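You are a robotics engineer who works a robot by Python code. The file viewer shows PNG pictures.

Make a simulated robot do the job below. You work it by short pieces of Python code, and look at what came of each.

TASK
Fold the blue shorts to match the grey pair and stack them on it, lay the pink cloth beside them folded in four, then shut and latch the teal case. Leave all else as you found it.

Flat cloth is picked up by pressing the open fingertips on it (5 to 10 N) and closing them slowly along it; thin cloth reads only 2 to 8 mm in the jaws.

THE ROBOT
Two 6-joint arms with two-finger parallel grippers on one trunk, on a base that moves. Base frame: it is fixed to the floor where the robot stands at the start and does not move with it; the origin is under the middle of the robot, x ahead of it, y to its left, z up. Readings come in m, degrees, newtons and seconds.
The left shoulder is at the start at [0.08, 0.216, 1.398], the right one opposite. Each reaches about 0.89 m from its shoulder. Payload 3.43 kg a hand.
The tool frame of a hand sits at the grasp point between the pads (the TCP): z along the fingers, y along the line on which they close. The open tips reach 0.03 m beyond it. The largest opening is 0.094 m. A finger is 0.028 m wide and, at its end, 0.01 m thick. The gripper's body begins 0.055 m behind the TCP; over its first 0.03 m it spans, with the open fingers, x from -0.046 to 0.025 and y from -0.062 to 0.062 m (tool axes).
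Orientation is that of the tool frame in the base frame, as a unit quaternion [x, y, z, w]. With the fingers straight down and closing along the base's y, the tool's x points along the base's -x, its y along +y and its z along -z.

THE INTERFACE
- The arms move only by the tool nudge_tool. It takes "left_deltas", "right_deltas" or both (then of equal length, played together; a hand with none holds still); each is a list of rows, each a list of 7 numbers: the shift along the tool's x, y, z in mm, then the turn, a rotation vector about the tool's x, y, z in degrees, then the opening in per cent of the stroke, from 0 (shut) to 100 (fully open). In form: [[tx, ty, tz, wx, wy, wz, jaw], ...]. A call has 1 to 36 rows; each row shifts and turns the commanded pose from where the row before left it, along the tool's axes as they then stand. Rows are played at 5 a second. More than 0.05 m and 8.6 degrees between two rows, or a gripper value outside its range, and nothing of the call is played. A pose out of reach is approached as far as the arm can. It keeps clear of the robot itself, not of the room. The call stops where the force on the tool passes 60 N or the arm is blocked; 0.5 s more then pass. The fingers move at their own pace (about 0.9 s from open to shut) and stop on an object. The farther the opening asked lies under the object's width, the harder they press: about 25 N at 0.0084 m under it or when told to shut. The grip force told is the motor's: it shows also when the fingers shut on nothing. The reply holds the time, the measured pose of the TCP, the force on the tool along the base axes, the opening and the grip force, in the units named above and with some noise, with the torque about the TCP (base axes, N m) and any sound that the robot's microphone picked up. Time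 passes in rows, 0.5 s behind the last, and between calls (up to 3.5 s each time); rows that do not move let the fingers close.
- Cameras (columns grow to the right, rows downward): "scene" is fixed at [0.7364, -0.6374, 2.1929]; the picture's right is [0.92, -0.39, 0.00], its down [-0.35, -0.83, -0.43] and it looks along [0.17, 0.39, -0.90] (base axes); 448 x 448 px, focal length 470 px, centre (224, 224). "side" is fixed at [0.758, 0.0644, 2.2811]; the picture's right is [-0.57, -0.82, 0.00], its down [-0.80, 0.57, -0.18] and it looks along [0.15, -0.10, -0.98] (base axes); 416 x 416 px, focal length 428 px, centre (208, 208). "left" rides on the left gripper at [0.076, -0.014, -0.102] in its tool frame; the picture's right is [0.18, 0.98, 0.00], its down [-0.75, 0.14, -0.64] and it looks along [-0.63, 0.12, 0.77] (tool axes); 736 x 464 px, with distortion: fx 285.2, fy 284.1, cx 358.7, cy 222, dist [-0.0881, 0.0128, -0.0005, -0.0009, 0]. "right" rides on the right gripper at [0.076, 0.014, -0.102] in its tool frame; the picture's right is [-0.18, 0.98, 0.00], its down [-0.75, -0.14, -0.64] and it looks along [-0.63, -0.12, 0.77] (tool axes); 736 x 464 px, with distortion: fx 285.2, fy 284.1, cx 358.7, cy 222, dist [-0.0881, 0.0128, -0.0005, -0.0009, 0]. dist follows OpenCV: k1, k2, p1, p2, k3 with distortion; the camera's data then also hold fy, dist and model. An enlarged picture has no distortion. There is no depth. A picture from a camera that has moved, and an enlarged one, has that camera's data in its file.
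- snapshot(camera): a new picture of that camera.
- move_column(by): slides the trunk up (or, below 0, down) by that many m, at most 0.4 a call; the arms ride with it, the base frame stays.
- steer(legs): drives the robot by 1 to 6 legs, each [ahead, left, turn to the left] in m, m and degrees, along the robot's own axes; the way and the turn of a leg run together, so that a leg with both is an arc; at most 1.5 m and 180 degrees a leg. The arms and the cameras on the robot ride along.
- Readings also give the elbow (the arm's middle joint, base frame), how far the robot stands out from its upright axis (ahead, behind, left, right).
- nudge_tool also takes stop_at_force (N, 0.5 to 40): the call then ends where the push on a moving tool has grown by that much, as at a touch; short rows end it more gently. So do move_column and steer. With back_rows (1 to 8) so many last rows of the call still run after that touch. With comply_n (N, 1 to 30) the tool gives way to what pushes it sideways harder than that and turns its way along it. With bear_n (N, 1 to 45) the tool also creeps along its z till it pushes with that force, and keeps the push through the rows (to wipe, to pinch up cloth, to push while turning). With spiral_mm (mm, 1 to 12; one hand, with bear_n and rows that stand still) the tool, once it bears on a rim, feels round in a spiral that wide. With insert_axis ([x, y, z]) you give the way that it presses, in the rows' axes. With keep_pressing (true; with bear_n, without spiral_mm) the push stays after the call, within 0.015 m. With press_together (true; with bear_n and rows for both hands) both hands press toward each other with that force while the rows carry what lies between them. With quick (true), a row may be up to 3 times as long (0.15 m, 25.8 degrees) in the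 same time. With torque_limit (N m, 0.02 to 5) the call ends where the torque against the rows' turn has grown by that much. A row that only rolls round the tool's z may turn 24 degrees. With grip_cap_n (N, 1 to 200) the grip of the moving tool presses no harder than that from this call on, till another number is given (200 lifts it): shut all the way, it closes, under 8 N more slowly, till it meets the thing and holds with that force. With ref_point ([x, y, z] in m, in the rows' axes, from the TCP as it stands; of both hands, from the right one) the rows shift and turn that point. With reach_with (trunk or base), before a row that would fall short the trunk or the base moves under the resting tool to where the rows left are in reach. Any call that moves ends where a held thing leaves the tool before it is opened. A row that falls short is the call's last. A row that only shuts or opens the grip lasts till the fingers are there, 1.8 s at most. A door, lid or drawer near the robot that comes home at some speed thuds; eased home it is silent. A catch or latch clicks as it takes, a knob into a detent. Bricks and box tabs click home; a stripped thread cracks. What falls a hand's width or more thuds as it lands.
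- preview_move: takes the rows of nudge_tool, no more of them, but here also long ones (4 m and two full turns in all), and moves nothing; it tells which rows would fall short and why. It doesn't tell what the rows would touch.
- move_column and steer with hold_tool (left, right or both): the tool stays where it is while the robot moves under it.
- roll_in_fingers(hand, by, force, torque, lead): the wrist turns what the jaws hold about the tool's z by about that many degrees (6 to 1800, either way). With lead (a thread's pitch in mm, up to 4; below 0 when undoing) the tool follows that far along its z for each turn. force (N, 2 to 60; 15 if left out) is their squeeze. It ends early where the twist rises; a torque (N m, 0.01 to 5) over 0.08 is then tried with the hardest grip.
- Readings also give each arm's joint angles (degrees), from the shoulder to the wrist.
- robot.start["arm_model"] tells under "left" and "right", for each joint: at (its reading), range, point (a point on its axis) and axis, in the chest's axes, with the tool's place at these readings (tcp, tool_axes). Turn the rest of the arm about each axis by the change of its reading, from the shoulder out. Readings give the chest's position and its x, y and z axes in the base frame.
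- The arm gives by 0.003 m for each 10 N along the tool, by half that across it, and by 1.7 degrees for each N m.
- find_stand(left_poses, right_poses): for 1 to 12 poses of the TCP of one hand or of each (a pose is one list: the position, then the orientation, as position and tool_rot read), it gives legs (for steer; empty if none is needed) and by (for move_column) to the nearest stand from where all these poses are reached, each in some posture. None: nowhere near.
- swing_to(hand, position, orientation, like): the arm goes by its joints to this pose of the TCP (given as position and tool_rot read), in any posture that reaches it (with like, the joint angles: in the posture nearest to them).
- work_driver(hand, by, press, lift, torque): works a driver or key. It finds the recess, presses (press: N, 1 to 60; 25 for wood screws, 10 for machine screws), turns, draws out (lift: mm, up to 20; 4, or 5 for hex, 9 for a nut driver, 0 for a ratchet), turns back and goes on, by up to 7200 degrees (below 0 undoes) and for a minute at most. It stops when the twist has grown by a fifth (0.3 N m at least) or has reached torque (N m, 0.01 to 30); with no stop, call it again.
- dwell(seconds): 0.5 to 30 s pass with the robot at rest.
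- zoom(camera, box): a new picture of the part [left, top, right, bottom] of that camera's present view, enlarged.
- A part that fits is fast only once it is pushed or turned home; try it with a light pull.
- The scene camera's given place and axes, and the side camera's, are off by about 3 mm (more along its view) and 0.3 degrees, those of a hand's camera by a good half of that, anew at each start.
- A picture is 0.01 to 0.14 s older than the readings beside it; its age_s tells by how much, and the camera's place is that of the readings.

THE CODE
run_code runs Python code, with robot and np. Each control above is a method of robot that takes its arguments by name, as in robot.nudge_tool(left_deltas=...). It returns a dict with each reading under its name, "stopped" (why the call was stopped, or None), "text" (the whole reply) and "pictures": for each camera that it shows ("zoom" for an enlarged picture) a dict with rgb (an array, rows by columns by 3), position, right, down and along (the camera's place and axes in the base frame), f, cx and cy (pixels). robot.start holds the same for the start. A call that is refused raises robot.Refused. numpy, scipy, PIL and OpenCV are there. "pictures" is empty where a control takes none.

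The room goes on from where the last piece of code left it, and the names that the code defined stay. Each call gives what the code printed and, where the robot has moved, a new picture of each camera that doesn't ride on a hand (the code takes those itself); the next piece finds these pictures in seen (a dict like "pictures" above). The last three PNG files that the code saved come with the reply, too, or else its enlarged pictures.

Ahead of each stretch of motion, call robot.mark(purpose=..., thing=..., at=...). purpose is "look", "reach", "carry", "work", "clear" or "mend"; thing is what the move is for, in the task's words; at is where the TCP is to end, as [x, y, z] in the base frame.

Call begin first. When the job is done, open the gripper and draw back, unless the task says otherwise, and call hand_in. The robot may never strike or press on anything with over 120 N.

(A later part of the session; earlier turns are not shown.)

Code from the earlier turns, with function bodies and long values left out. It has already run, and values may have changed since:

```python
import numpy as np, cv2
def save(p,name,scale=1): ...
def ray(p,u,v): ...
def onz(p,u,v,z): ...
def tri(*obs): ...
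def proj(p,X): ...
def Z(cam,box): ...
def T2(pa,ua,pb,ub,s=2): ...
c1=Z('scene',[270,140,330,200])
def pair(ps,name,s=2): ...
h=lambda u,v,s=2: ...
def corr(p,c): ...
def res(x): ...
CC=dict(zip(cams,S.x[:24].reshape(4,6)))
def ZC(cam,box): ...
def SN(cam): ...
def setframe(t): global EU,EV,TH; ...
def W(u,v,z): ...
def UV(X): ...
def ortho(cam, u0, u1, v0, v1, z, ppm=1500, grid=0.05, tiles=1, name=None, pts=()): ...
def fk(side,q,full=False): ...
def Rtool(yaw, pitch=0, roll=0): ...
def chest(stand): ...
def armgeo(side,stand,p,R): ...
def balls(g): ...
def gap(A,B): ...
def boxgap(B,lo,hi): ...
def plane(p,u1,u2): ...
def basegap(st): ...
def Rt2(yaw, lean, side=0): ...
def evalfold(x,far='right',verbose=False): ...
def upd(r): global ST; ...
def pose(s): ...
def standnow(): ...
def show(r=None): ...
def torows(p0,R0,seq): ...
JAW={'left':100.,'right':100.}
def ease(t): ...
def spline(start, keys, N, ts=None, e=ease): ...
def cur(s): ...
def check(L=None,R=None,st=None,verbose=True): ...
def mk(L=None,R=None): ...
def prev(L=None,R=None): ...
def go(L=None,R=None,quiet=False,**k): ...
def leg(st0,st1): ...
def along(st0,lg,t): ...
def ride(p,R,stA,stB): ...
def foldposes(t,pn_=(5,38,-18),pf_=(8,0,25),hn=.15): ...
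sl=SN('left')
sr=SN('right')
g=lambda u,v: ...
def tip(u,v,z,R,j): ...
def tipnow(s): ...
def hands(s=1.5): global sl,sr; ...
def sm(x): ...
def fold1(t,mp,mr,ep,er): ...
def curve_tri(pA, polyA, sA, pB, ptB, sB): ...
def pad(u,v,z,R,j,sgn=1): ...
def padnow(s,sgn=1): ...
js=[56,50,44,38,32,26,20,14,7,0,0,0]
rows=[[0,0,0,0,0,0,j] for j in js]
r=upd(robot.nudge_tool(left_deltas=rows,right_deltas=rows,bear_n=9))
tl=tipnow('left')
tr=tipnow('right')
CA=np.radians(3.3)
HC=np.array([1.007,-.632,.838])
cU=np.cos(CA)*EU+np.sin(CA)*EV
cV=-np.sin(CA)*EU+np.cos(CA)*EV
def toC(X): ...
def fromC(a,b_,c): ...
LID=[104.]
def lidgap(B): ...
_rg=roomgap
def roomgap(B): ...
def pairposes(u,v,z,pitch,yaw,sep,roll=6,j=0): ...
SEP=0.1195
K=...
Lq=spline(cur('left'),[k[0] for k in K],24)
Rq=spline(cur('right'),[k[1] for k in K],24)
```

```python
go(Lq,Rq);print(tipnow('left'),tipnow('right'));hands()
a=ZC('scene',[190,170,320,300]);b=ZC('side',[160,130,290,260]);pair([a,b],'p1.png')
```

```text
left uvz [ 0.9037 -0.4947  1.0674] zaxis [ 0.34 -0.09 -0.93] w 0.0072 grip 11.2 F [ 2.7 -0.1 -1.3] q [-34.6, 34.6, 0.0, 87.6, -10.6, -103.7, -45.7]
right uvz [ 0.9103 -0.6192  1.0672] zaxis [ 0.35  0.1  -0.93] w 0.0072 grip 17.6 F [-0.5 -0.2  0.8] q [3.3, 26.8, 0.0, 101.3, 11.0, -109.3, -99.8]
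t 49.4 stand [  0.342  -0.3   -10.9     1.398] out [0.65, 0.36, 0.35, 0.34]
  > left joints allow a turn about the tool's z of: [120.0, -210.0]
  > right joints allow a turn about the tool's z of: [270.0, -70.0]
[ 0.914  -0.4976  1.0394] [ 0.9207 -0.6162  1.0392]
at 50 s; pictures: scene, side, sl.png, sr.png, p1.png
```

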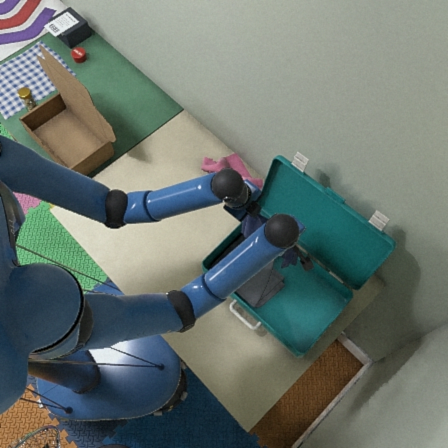

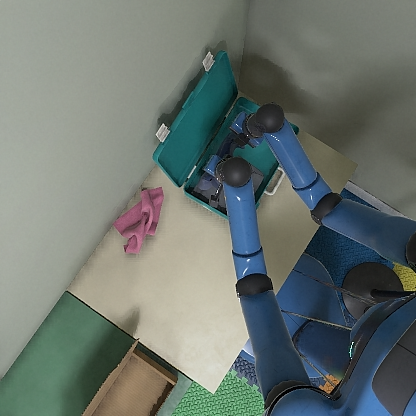

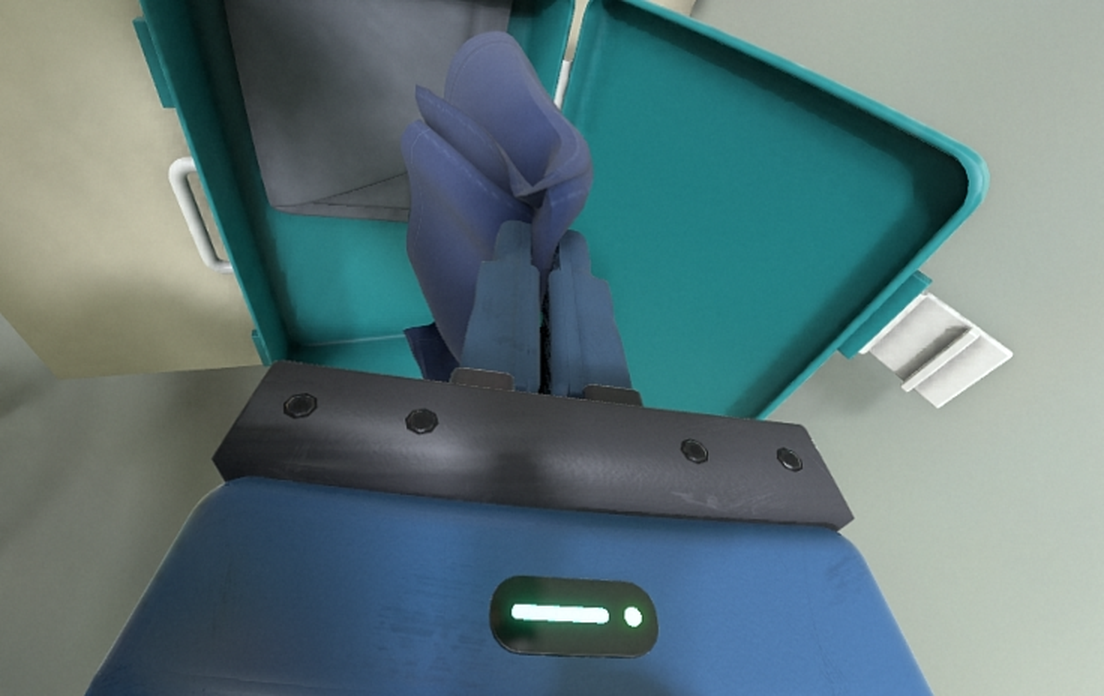

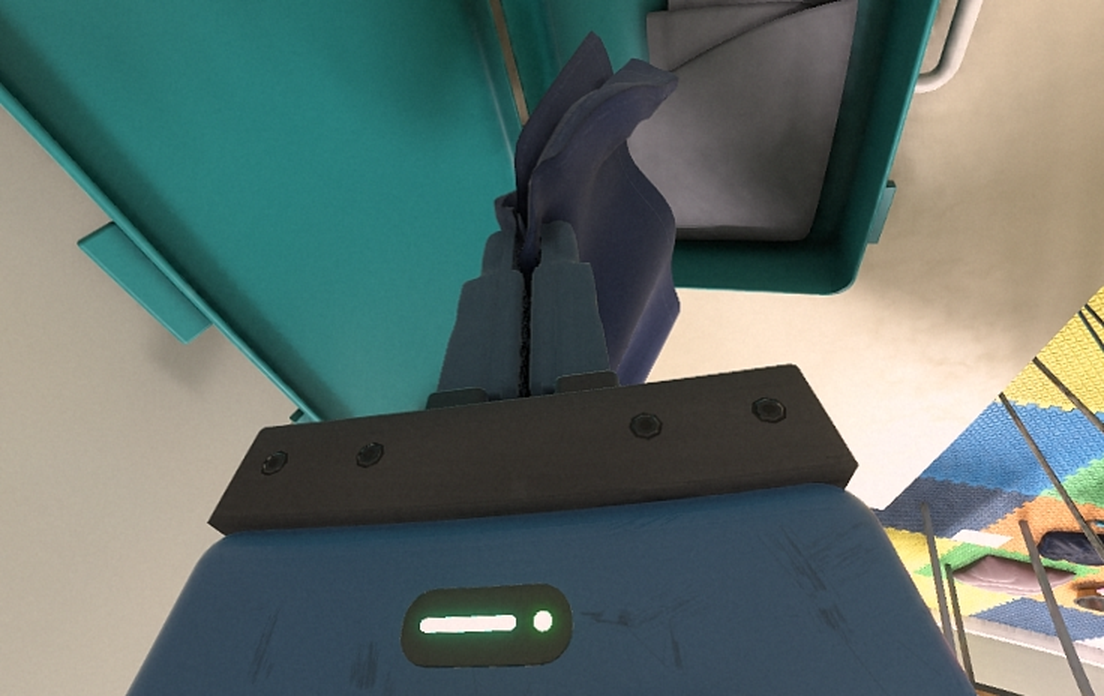

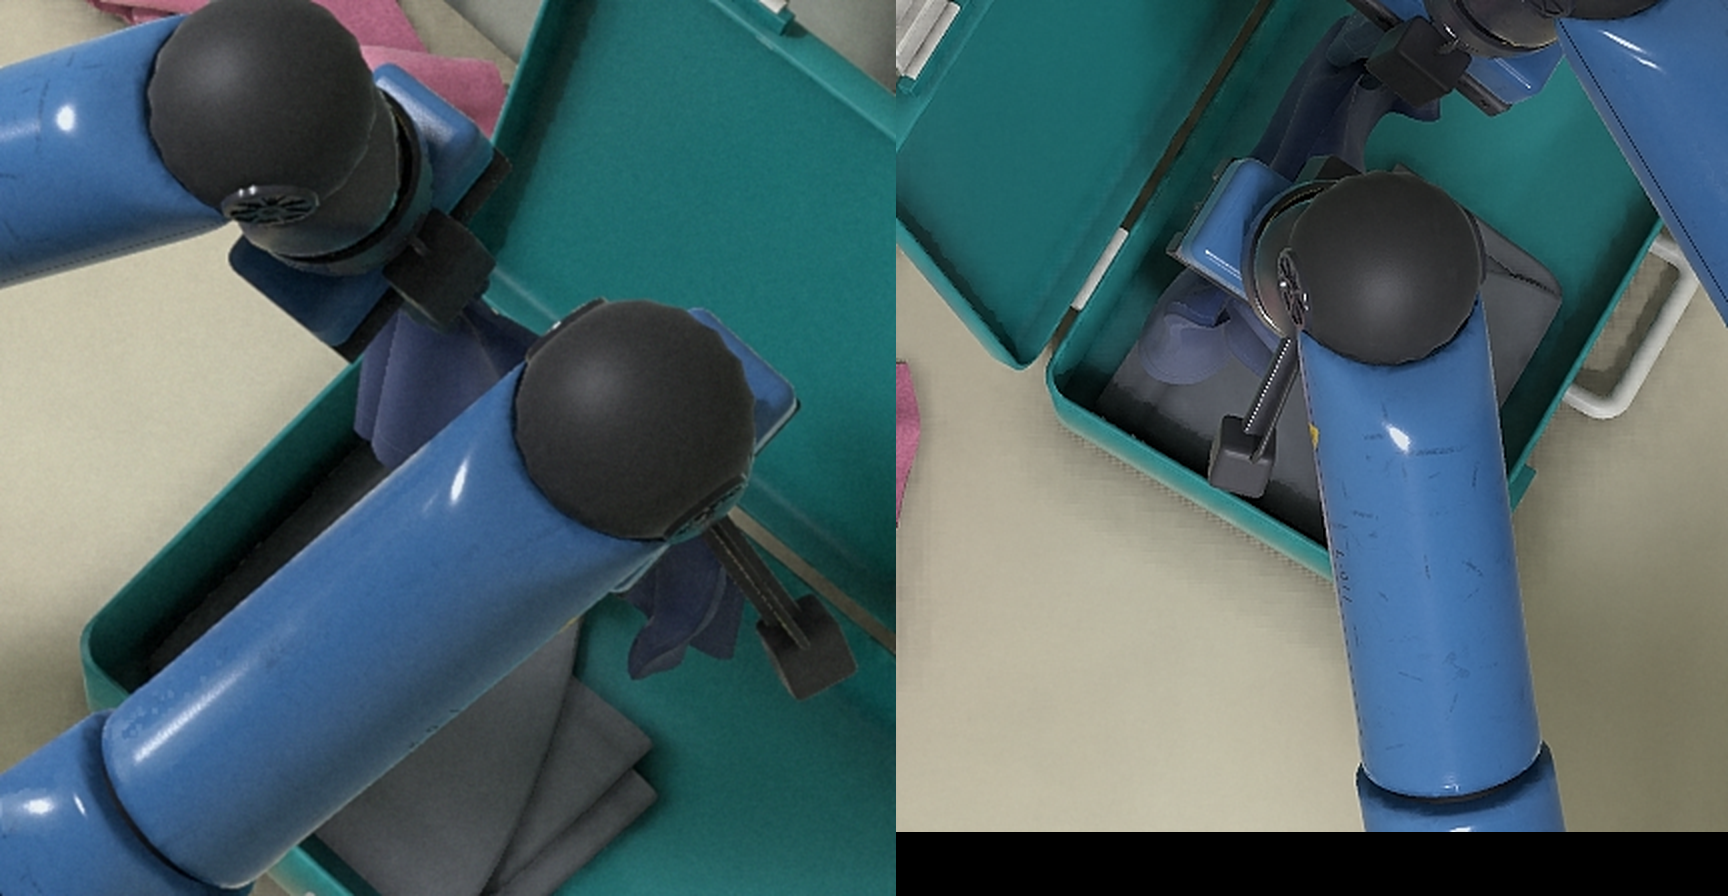

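```python
print('waist crease',[UV(onz(sl,*g(*q),.866)) for q in[(495,32),(450,70),(525,60)]])
print('leg inner',[UV(onz(sl,*g(*q),.925)) for q in[(417,86),(403,140)]])
print('leg outer',[UV(onz(sr,*g(*q),.925)) for q in[(592,32),(677,76)]])
print(UV(tri((sr,*g(592,32)),(a,*h(734,657)))[0]),UV(tri((sr,*g(677,78)),(a,*h(630,678)))[0]))
print('side', UV(onz(b,*h(1185-896,385),.866)))
print('grey', UV(onz(sl,*g(272,207),.778)),UV(onz(sr,*g(808,238),.778)),UV(onz(sr,*g(647,13),.771)))
print('latch',UV(tri((sl,*g(1013,353)),(c1,*h(413,174)))[0]), UV(tri((sl,*g(1013,353)),(corr(c1,CC['scene']),*h(413,174)))[0]))
```

```text
waist crease [array([ 0.9357, -0.4626,  0.866 ]), array([ 0.9123, -0.4878,  0.866 ]), array([ 0.9578, -0.4744,  0.866 ])]
leg inner [array([ 0.8851, -0.4814,  0.925 ]), array([ 0.8801, -0.509 ,  0.925 ])]
leg outer [array([ 0.925 , -0.6638,  0.925 ]), array([ 0.8863, -0.6417,  0.925 ])]
[ 0.9284 -0.6621  0.9111] [ 0.8862 -0.6407  0.9225]
side [ 0.9214 -0.468   0.866 ]
grey [ 0.7887 -0.6434  0.778 ] [ 0.7785 -0.4575  0.778 ] [ 0.9233 -0.6438  0.771 ]
latch [ 1.1047 -0.477   1.1211] [ 1.0943 -0.4756  1.1216]
at 50 s; pictures: none, as the robot has not moved
```

```python
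K=[pairposes(.933,-.494,1.0,21,2.3,SEP),pairposes(.945,-.493,.958,24,2.3,SEP),pairposes(.930,-.494,.928,31,2.3,SEP),pairposes(.914,-.495,.903,36,2.3,SEP)]
Lq=spline(cur('left'),[k[0] for k in K],14);Rq=spline(cur('right'),[k[1] for k in K],14)
check(Lq,Rq);txt=robot.preview_move(**mk(Lq,Rq))['text'];print(txt)
if txt.startswith('every'):
    go(Lq,Rq);print(tipnow('left'),tipnow('right'));hands()
    a=ZC('scene',[190,190,310,310]);b=ZC('side',[170,130,280,240]);pair([a,b],'p1.png')
```

```text
{'arms': (0.033, 12), 'box': (0.314, 7), 'wall': (0.164, 6), 'fan': (0.145, 13), 'lid': (0.069, 7), 'reachL': (0.1, 7), 'reachR': (0.145, 7), 'wpL': (18.798, 0), 'wpR': (13.411, 0), 'yawL': (68.128, 13), 'yawR': (102.882, 13)}
every row is in reach
left uvz [ 0.8962 -0.4929  0.927 ] zaxis [ 0.59 -0.09 -0.81] w 0.0072 grip 10.9 F [ 1.6 -1.6 -1.4] q [-39.3, 21.5, 0.0, 78.4, -24.3, -72.7, -34.1]
right uvz [ 0.9005 -0.6165  0.9273] zaxis [ 0.58  0.09 -0.81] w 0.0068 grip 17.6 F [ 2.2 -0.1  2.1] q [4.6, 9.4, 0.0, 95.6, 14.6, -71.9, -106.2]
t 53.0 stand [  0.342  -0.3   -10.9     1.398] out [0.64, 0.36, 0.35, 0.34]
  > left joints allow a turn about the tool's z of: [130.0, -200.0]
  > right joints allow a turn about the tool's z of: [270.0, -60.0]
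[ 0.9138 -0.4955  0.9028] [ 0.918  -0.6138  0.903 ]
at 53 s; pictures: scene, side, sl.png, sr.png, p1.png
```

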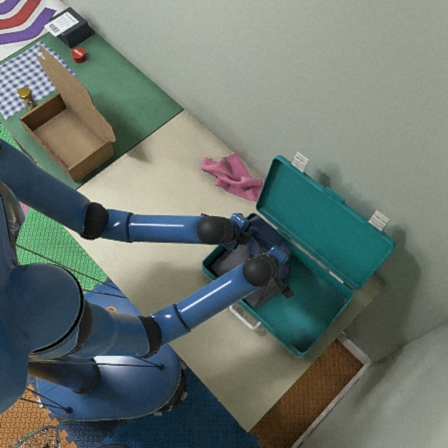

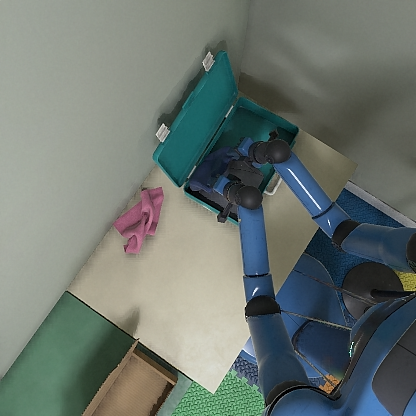

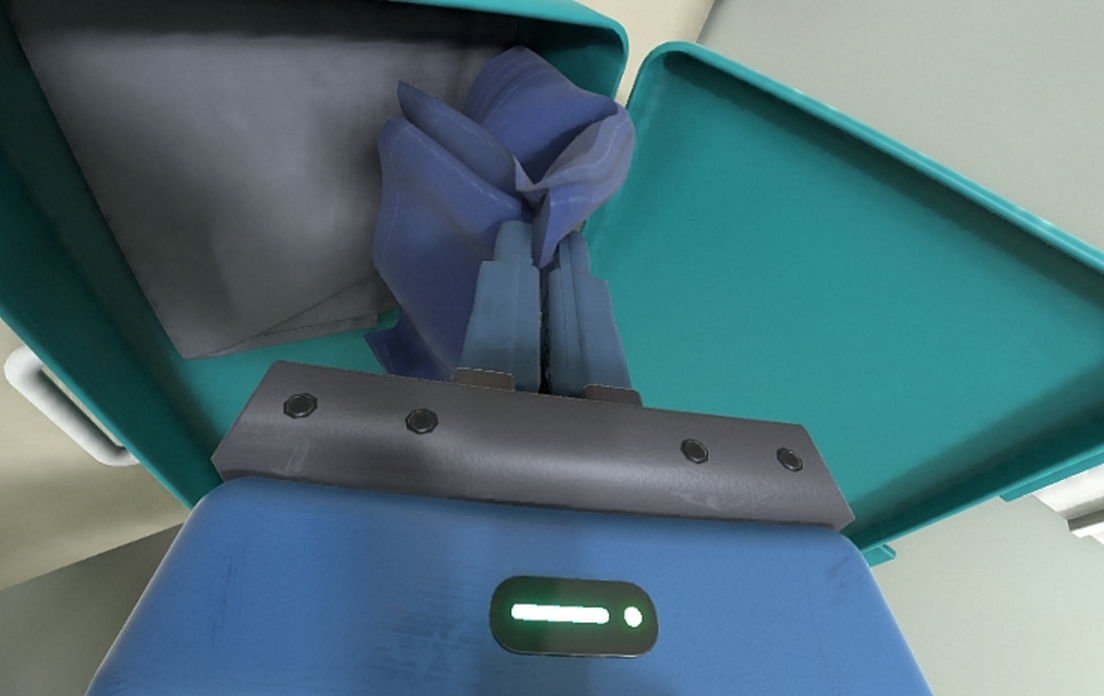

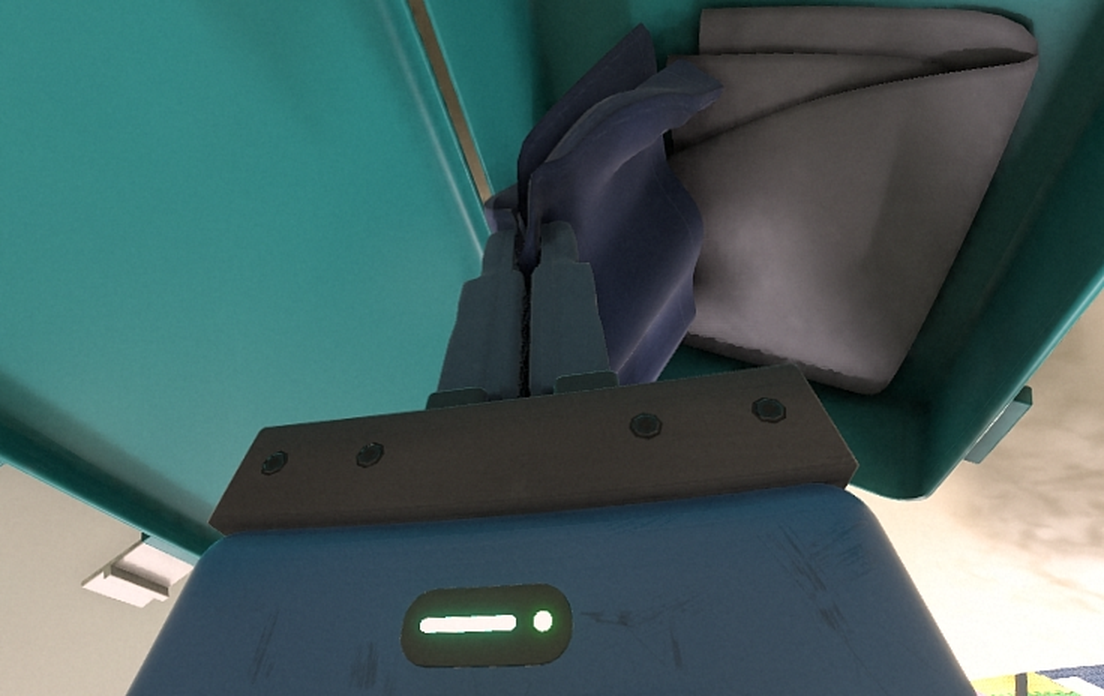

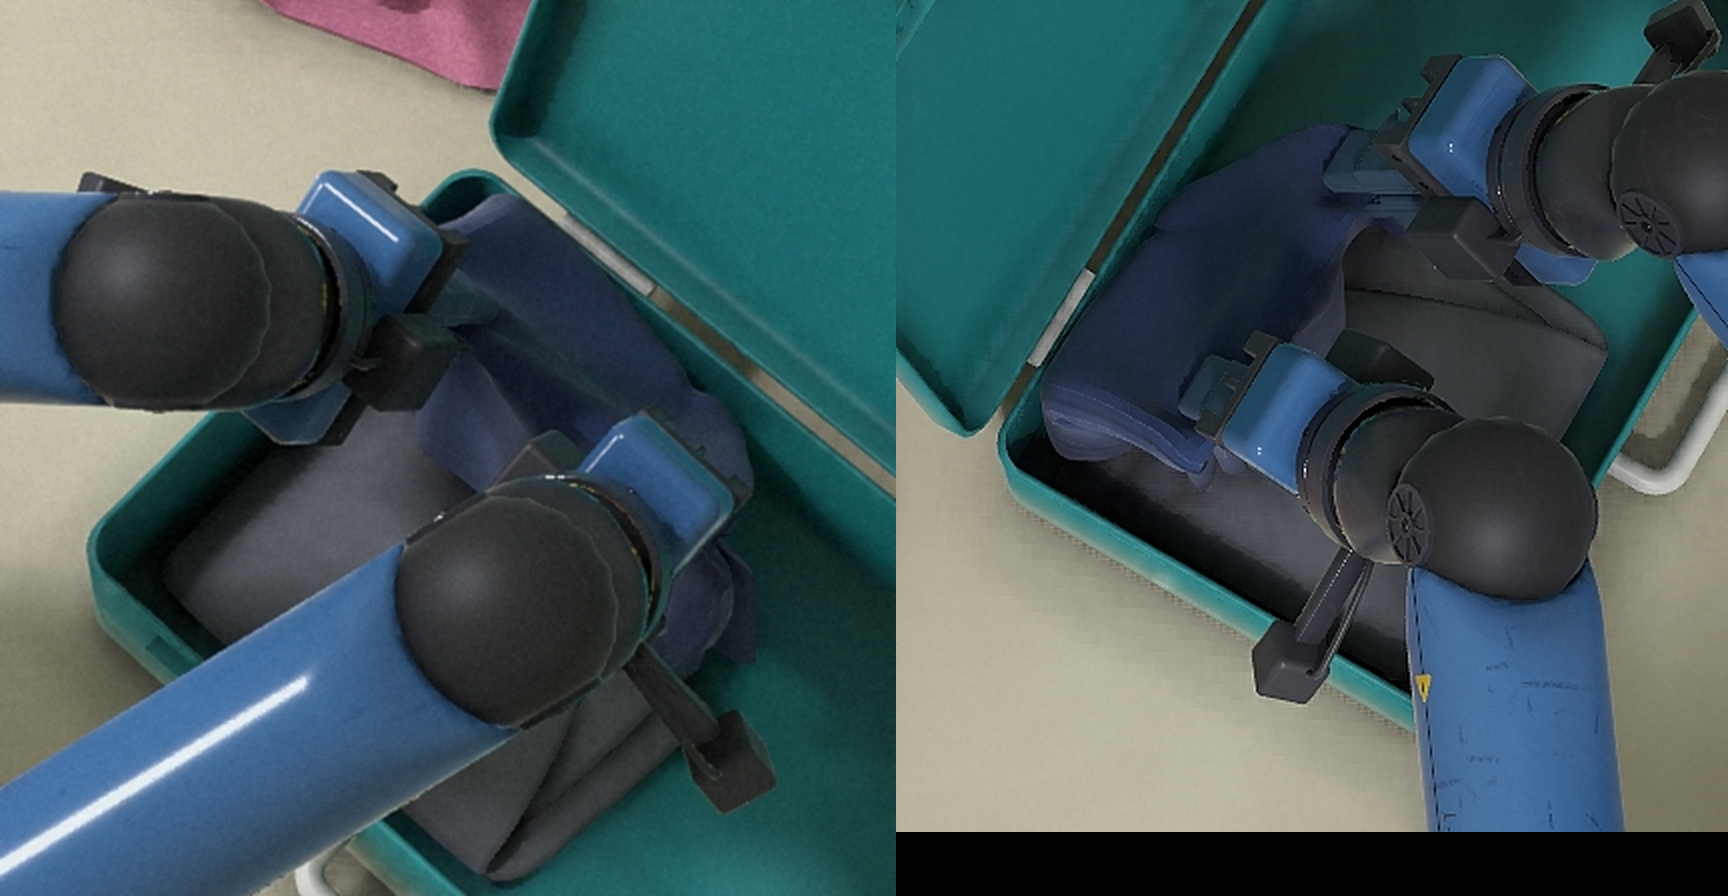

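```python
print('waist end',[UV(onz(sl,*g(*q),.78)) for q in[(520,46),(490,66),(464,108)]])
print('knee',UV(tri((sl,*g(612,100)),(b,*h(1052-896,385)))[0]),tri((sl,*g(612,100)),(b,*h(1052-896,385)))[1])
print('side end',UV(onz(b,*h(1070-896,461),.78)))
print('leg inner',[UV(onz(sl,*g(*q),.79)) for q in[(400,80),(380,135),(373,255)]])
print('leg outer',UV(tri((sr,*g(641,23)),(a,*h(752,662)))[0]),[UV(onz(sr,*g(*q),.79)) for q in[(641,23),(724,88),(702,225)]])
print('grey', UV(onz(sl,*g(185,358),.778)),UV(onz(sr,*g(880,392),.778)),UV(onz(sr,*g(702,9),.767)))
save(Z('left',[220,0,460,170]),'l1.png',2)
```

```text
waist end [array([ 0.9728, -0.4565,  0.78  ]), array([ 0.9574, -0.4684,  0.78  ]), array([ 0.9467, -0.4911,  0.78  ])]
knee [ 0.9852 -0.4646  0.8436] [6.7, 6.7]
side end [ 0.9676 -0.457   0.78  ]
leg inner [array([ 0.9058, -0.4762,  0.79  ]), array([ 0.8981, -0.5023,  0.79  ]), array([ 0.8971, -0.5749,  0.79  ])]
leg outer [ 0.9241 -0.6637  0.7981] [array([ 0.9281, -0.6627,  0.79  ]), array([ 0.8904, -0.6353,  0.79  ]), array([ 0.897 , -0.5635,  0.79  ])]
grey [ 0.7891 -0.6398  0.778 ] [ 0.7803 -0.4603  0.778 ] [ 0.9086 -0.6622  0.767 ]
at 53 s; pictures: l1.png
```

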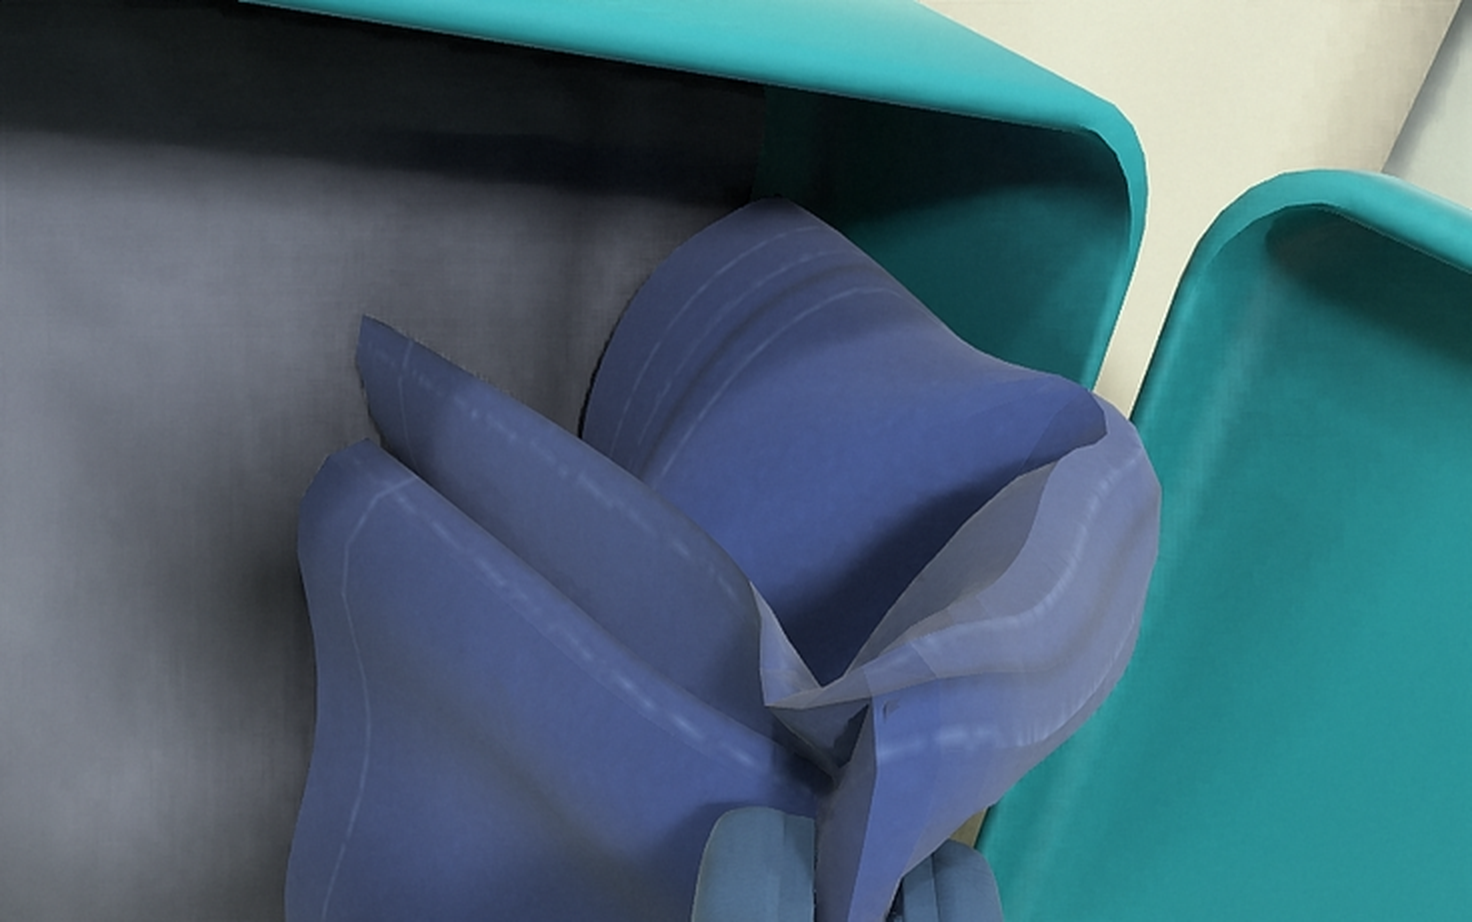

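```python
K=[pairposes(.897,-.4955,.889,36,2.3,SEP),pairposes(.872,-.496,.876,34,2.3,SEP),pairposes(.843,-.497,.862,30,2.3,SEP),pairposes(.815,-.498,.838,22,2.3,SEP),pairposes(.799,-.499,.812,14,2.3,SEP)]
Lq=spline(cur('left'),[k[0] for k in K],15);Rq=spline(cur('right'),[k[1] for k in K],15)
check(Lq,Rq);txt=robot.preview_move(**mk(Lq,Rq))['text'];print(txt)
if txt.startswith('every'):
    go(Lq,Rq);print(tipnow('left'),tipnow('right'));hands()
    a=ZC('scene',[190,200,310,320]);b=ZC('side',[170,130,280,240]);pair([a,b],'p1.png')
```

```text
{'arms': (0.033, 0), 'box': (0.321, 0), 'wall': (0.213, 0), 'fan': (0.11, 8), 'lid': (0.091, 0), 'reachL': (0.092, 14), 'reachR': (0.154, 14), 'wpL': (42.713, 13), 'wpR': (36.708, 14), 'yawL': (63.19, 8), 'yawR': (100.033, 9)}
every row is in reach
left uvz [ 0.7919 -0.4956  0.8413] zaxis [ 0.24 -0.1  -0.96] w 0.0072 grip 10.6 F [ 1.6 -2.4 -0.6] q [-42.5, 17.8, 0.0, 74.3, -7.8, -79.0, -33.2]
right uvz [ 0.7968 -0.621   0.8402] zaxis [ 0.25  0.1  -0.96] w 0.0068 grip 17.2 F [-0.   1.1  2.7] q [6.8, 3.7, 0.0, 92.8, 9.7, -84.5, -108.8]
t 56.5 stand [  0.342  -0.3   -10.9     1.398] out [0.54, 0.36, 0.35, 0.35]
  > left joints allow a turn about the tool's z of: [140.0, -200.0]
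  > right joints allow a turn about the tool's z of: [280.0, -60.0]
[ 0.7992 -0.4986  0.8124] [ 0.8042 -0.6181  0.8113]
at 57 s; pictures: scene, side, sl.png, sr.png, p1.png
```

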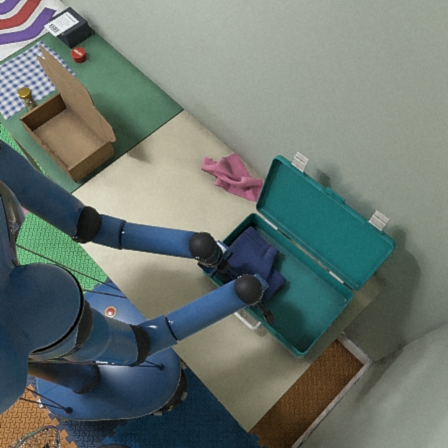

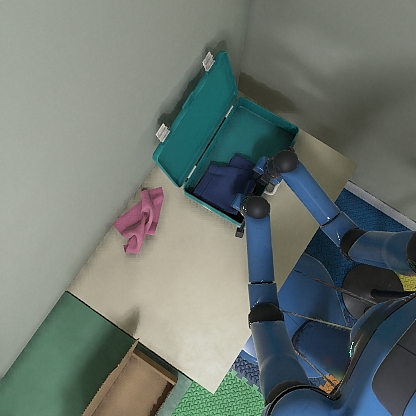

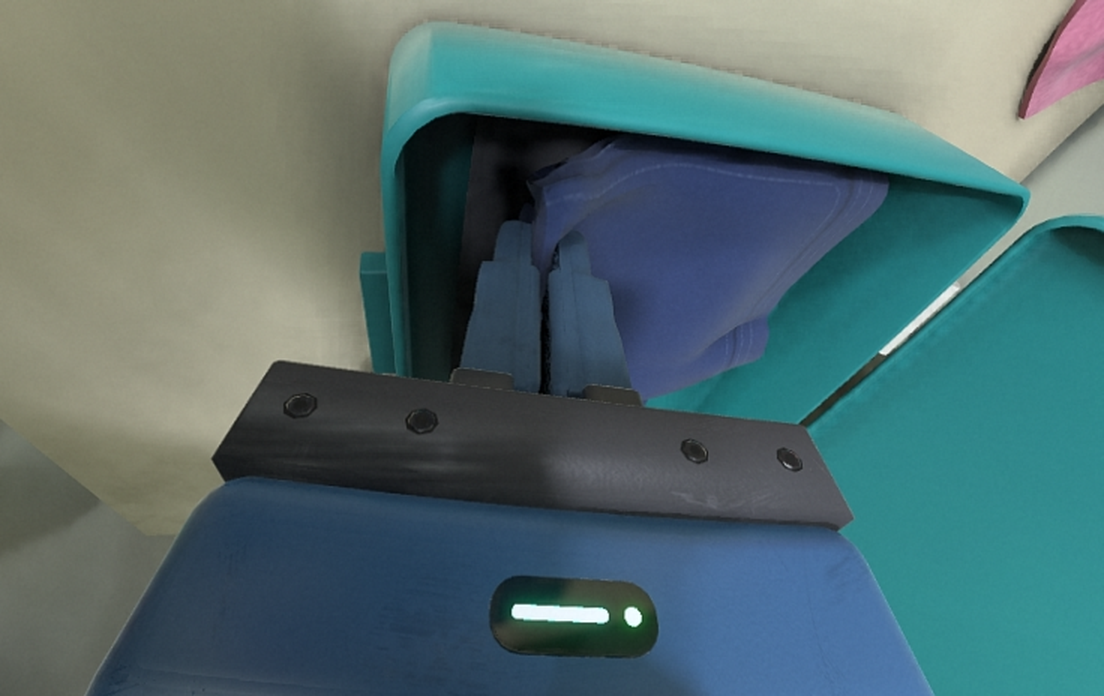

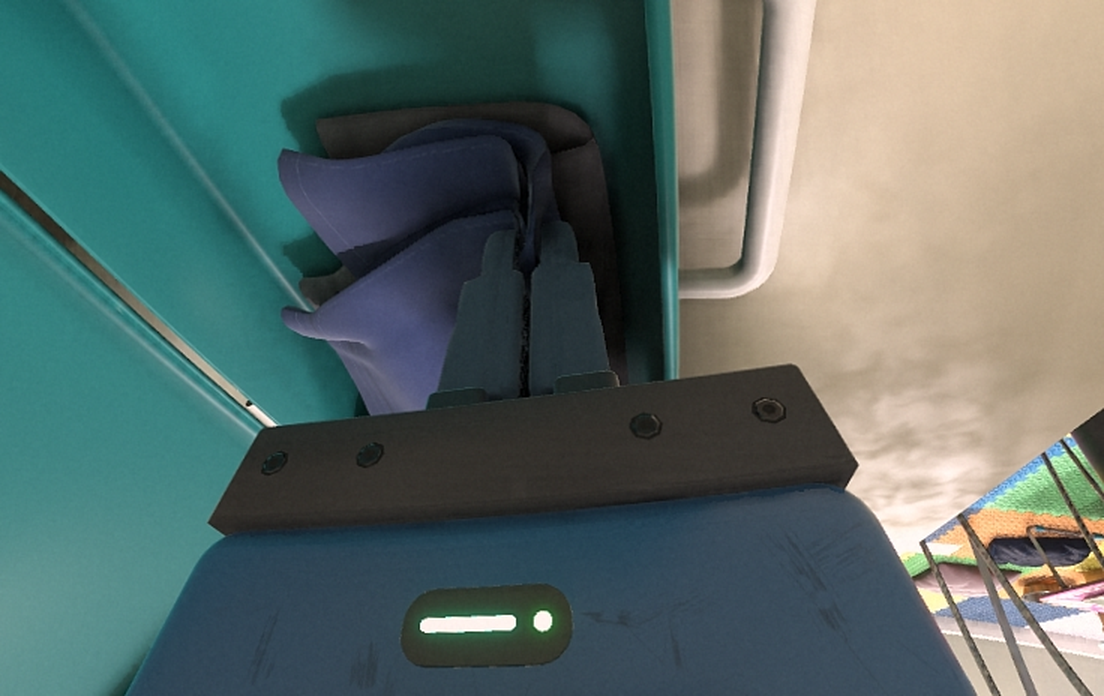

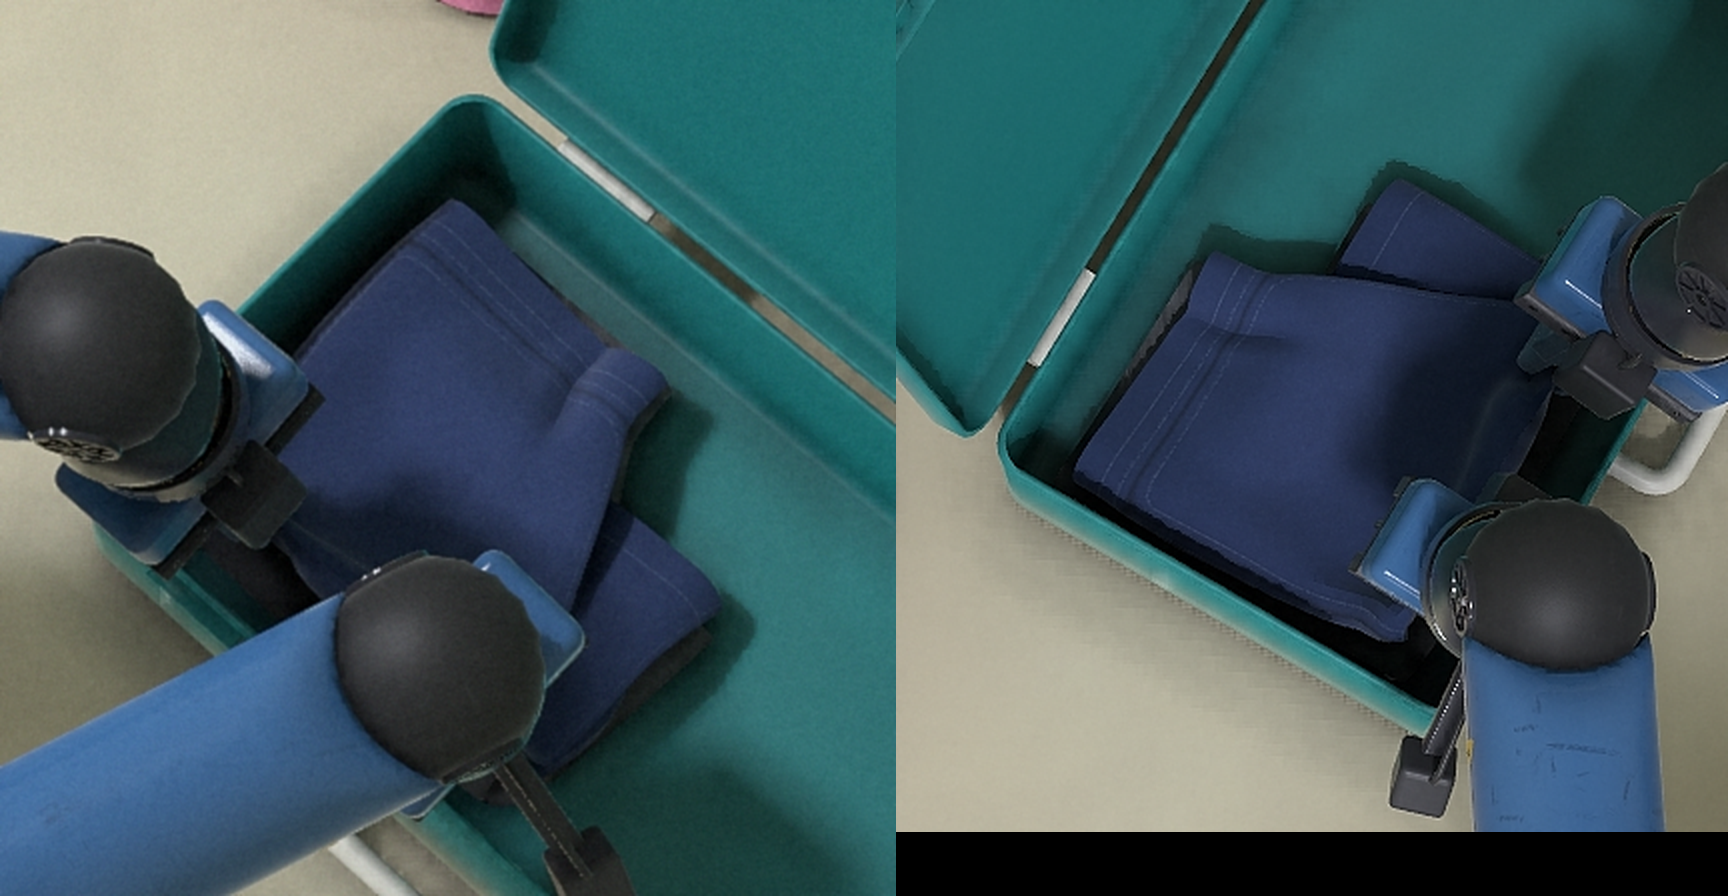

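```python
K=[pairposes(.795,-.499,.792,15,2.3,SEP)]
L1_=spline(cur('left'),[k[0] for k in K],4);R1_=spline(cur('right'),[k[1] for k in K],4)
go(L1_,R1_)
robot.mark(purpose='clear',thing='blue shorts',at=[float(x) for x in W(.795,-.499,.90)])
K=[pairposes(.798,-.499,.795,8,2.3,SEP,j=30)]
L2_=spline(cur('left'),[k[0] for k in K],3,e=lambda t:t);R2_=spline(cur('right'),[k[1] for k in K],3,e=lambda t:t)
L2_=[(p,R,30) for p,R,j in L2_];R2_=[(p,R,30) for p,R,j in R2_]
K=[pairposes(.795,-.499,.825,6,2.3,SEP,j=30),pairposes(.79,-.499,.865,6,2.3,SEP,j=30)]
L2_+=spline(L2_[-1],[k[0] for k in K],6);R2_+=spline(R2_[-1],[k[1] for k in K],6)
go(L2_,R2_);hands()
a=ZC('scene',[190,200,310,320]);b=ZC('side',[170,130,280,240]);pair([a,b],'p1.png')
```

```text
left uvz [ 0.7865 -0.4963  0.8218] zaxis [ 0.26 -0.1  -0.96] w 0.0072 grip 10.3 F [ 0.6 -1.4  3.7] q [-43.3, 17.5, 0.0, 71.0, -8.8, -75.0, -31.8]
right uvz [ 0.7914 -0.6219  0.8221] zaxis [ 0.26  0.11 -0.96] w 0.0068 grip 17.4 F [0.6 0.4 4. ] q [7.5, 3.0, 0.0, 90.2, 10.5, -81.1, -110.1]
t 57.8 stand [  0.342  -0.3   -10.9     1.398] out [0.54, 0.36, 0.35, 0.35]
  > left joints allow a turn about the tool's z of: [140.0, -200.0]
  > right joints allow a turn about the tool's z of: [280.0, -60.0]
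left uvz [ 0.7874 -0.4956  0.8933] zaxis [ 0.11 -0.11 -0.99] w 0.028 grip 0.0 F [ 2.4 -0.9 -0.4] q [-40.2, 20.1, 0.0, 81.1, -1.0, -92.5, -36.2]
right uvz [ 0.7922 -0.6217  0.893 ] zaxis [ 0.11  0.11 -0.99] w 0.028 grip 0.0 F [ 1.3 -0.4 -0.4] q [6.1, 8.2, 0.0, 97.6, 7.7, -101.7, -107.4]
t 60.0 stand [  0.342  -0.3   -10.9     1.398] out [0.55, 0.36, 0.35, 0.35]
  > left joints allow a turn about the tool's z of: [130.0, -200.0]
  > right joints allow a turn about the tool's z of: [280.0, -60.0]
at 60 s; pictures: scene, side, sl.png, sr.png, p1.png
```

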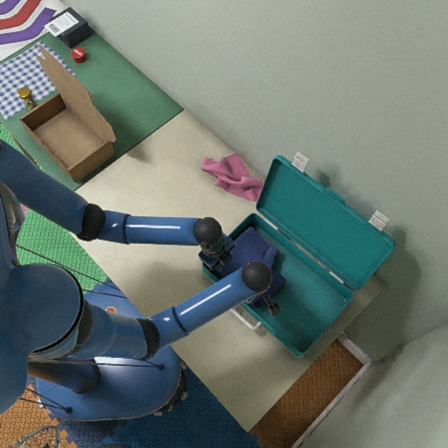

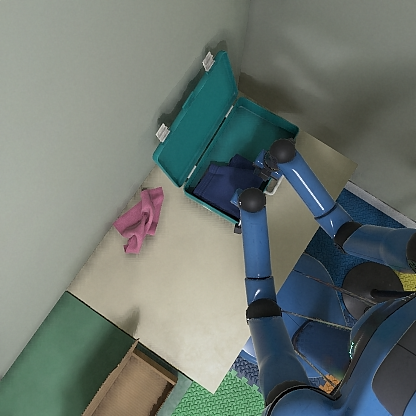

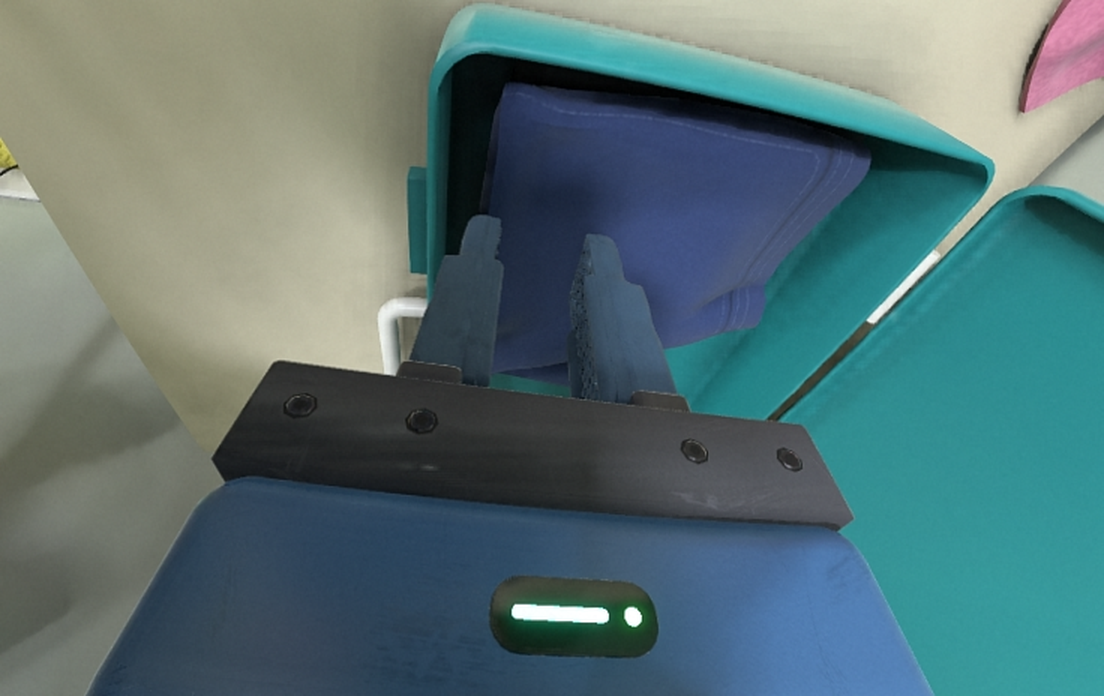

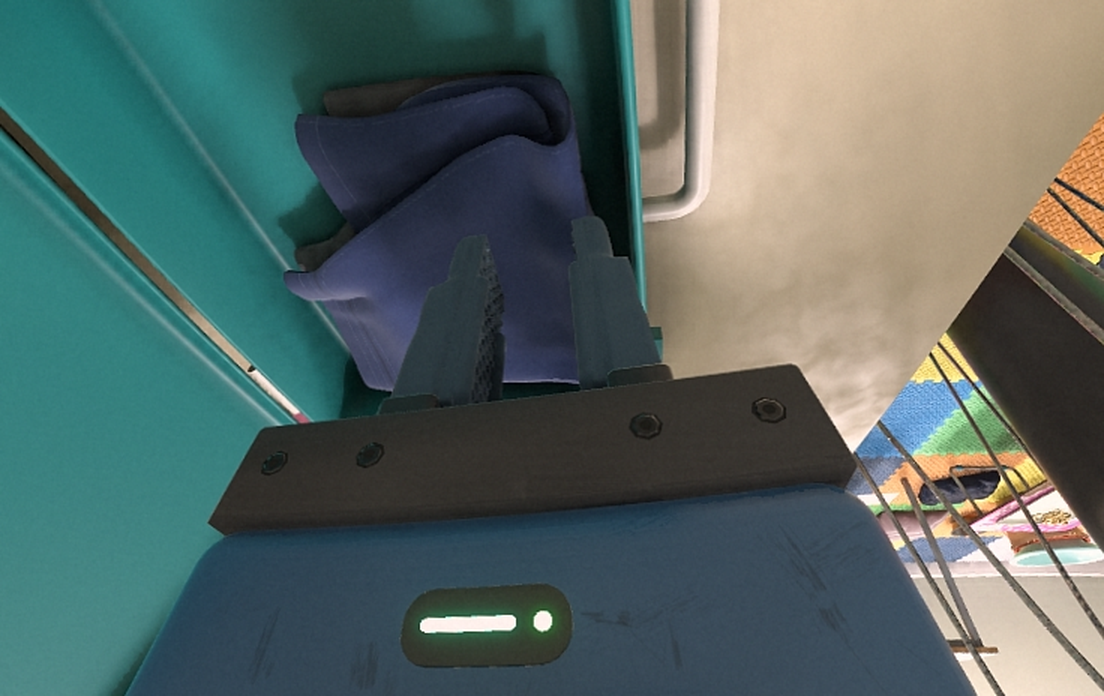

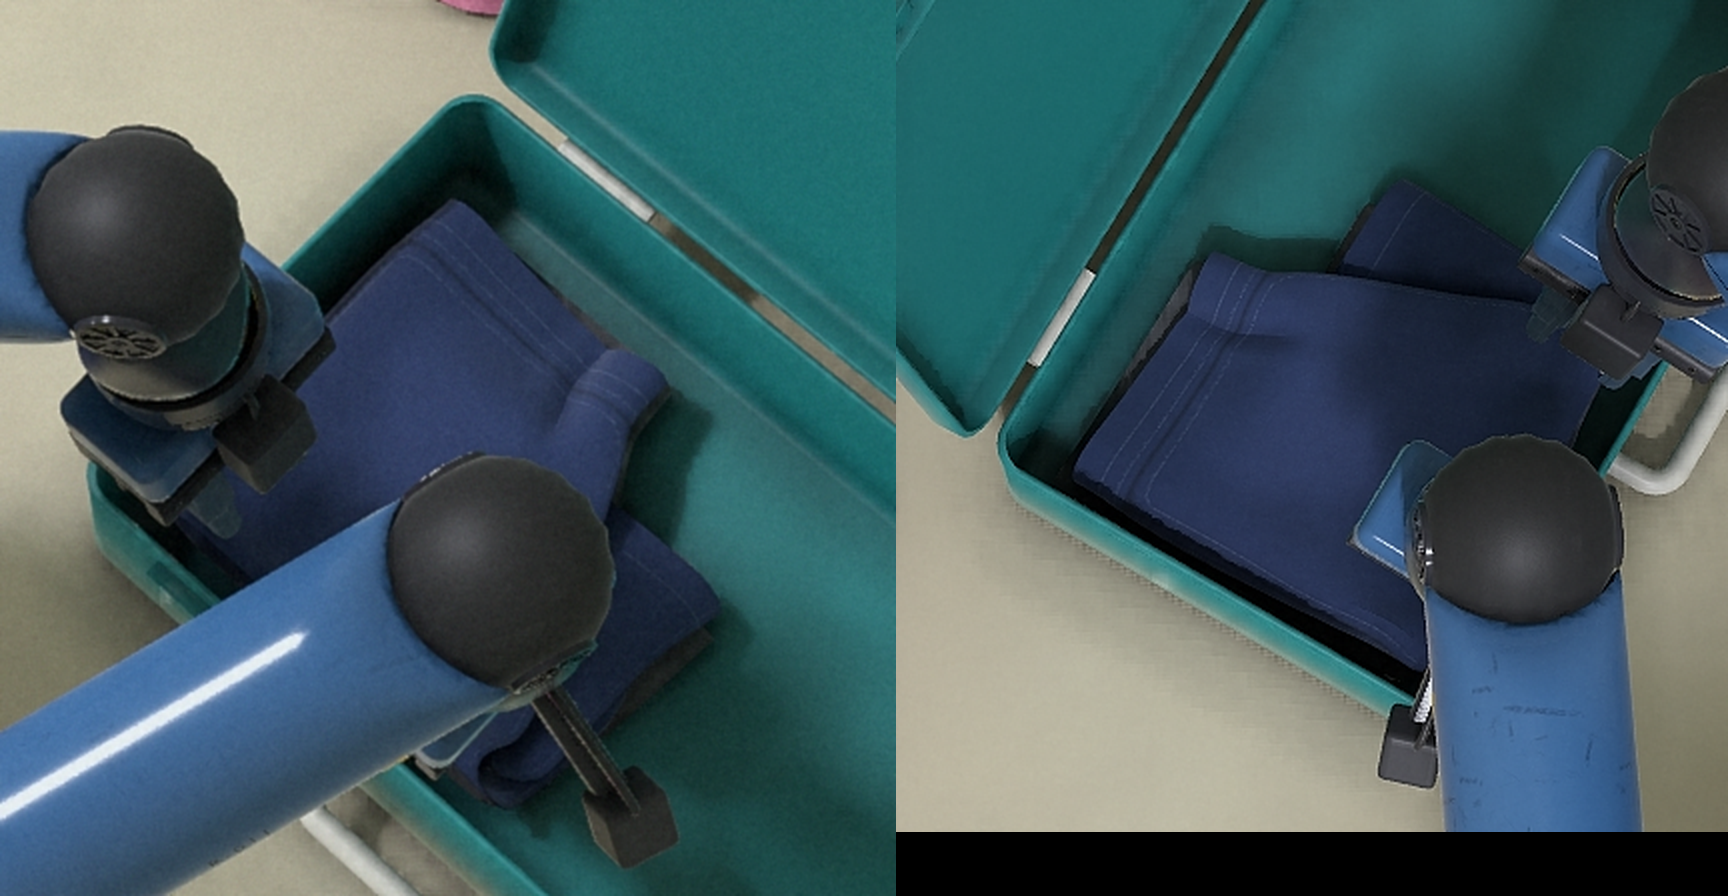

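```python
r1=Z('right',[170,30,440,280]);save(r1,'r1.png',2)
a=ZC('scene',[235,245,300,315]);save(a,'a.png',2)
l1=Z('left',[300,30,620,280]);save(l1,'l1.png',2)
```

```text
at 60 s; pictures: r1.png, a.png, l1.png
```

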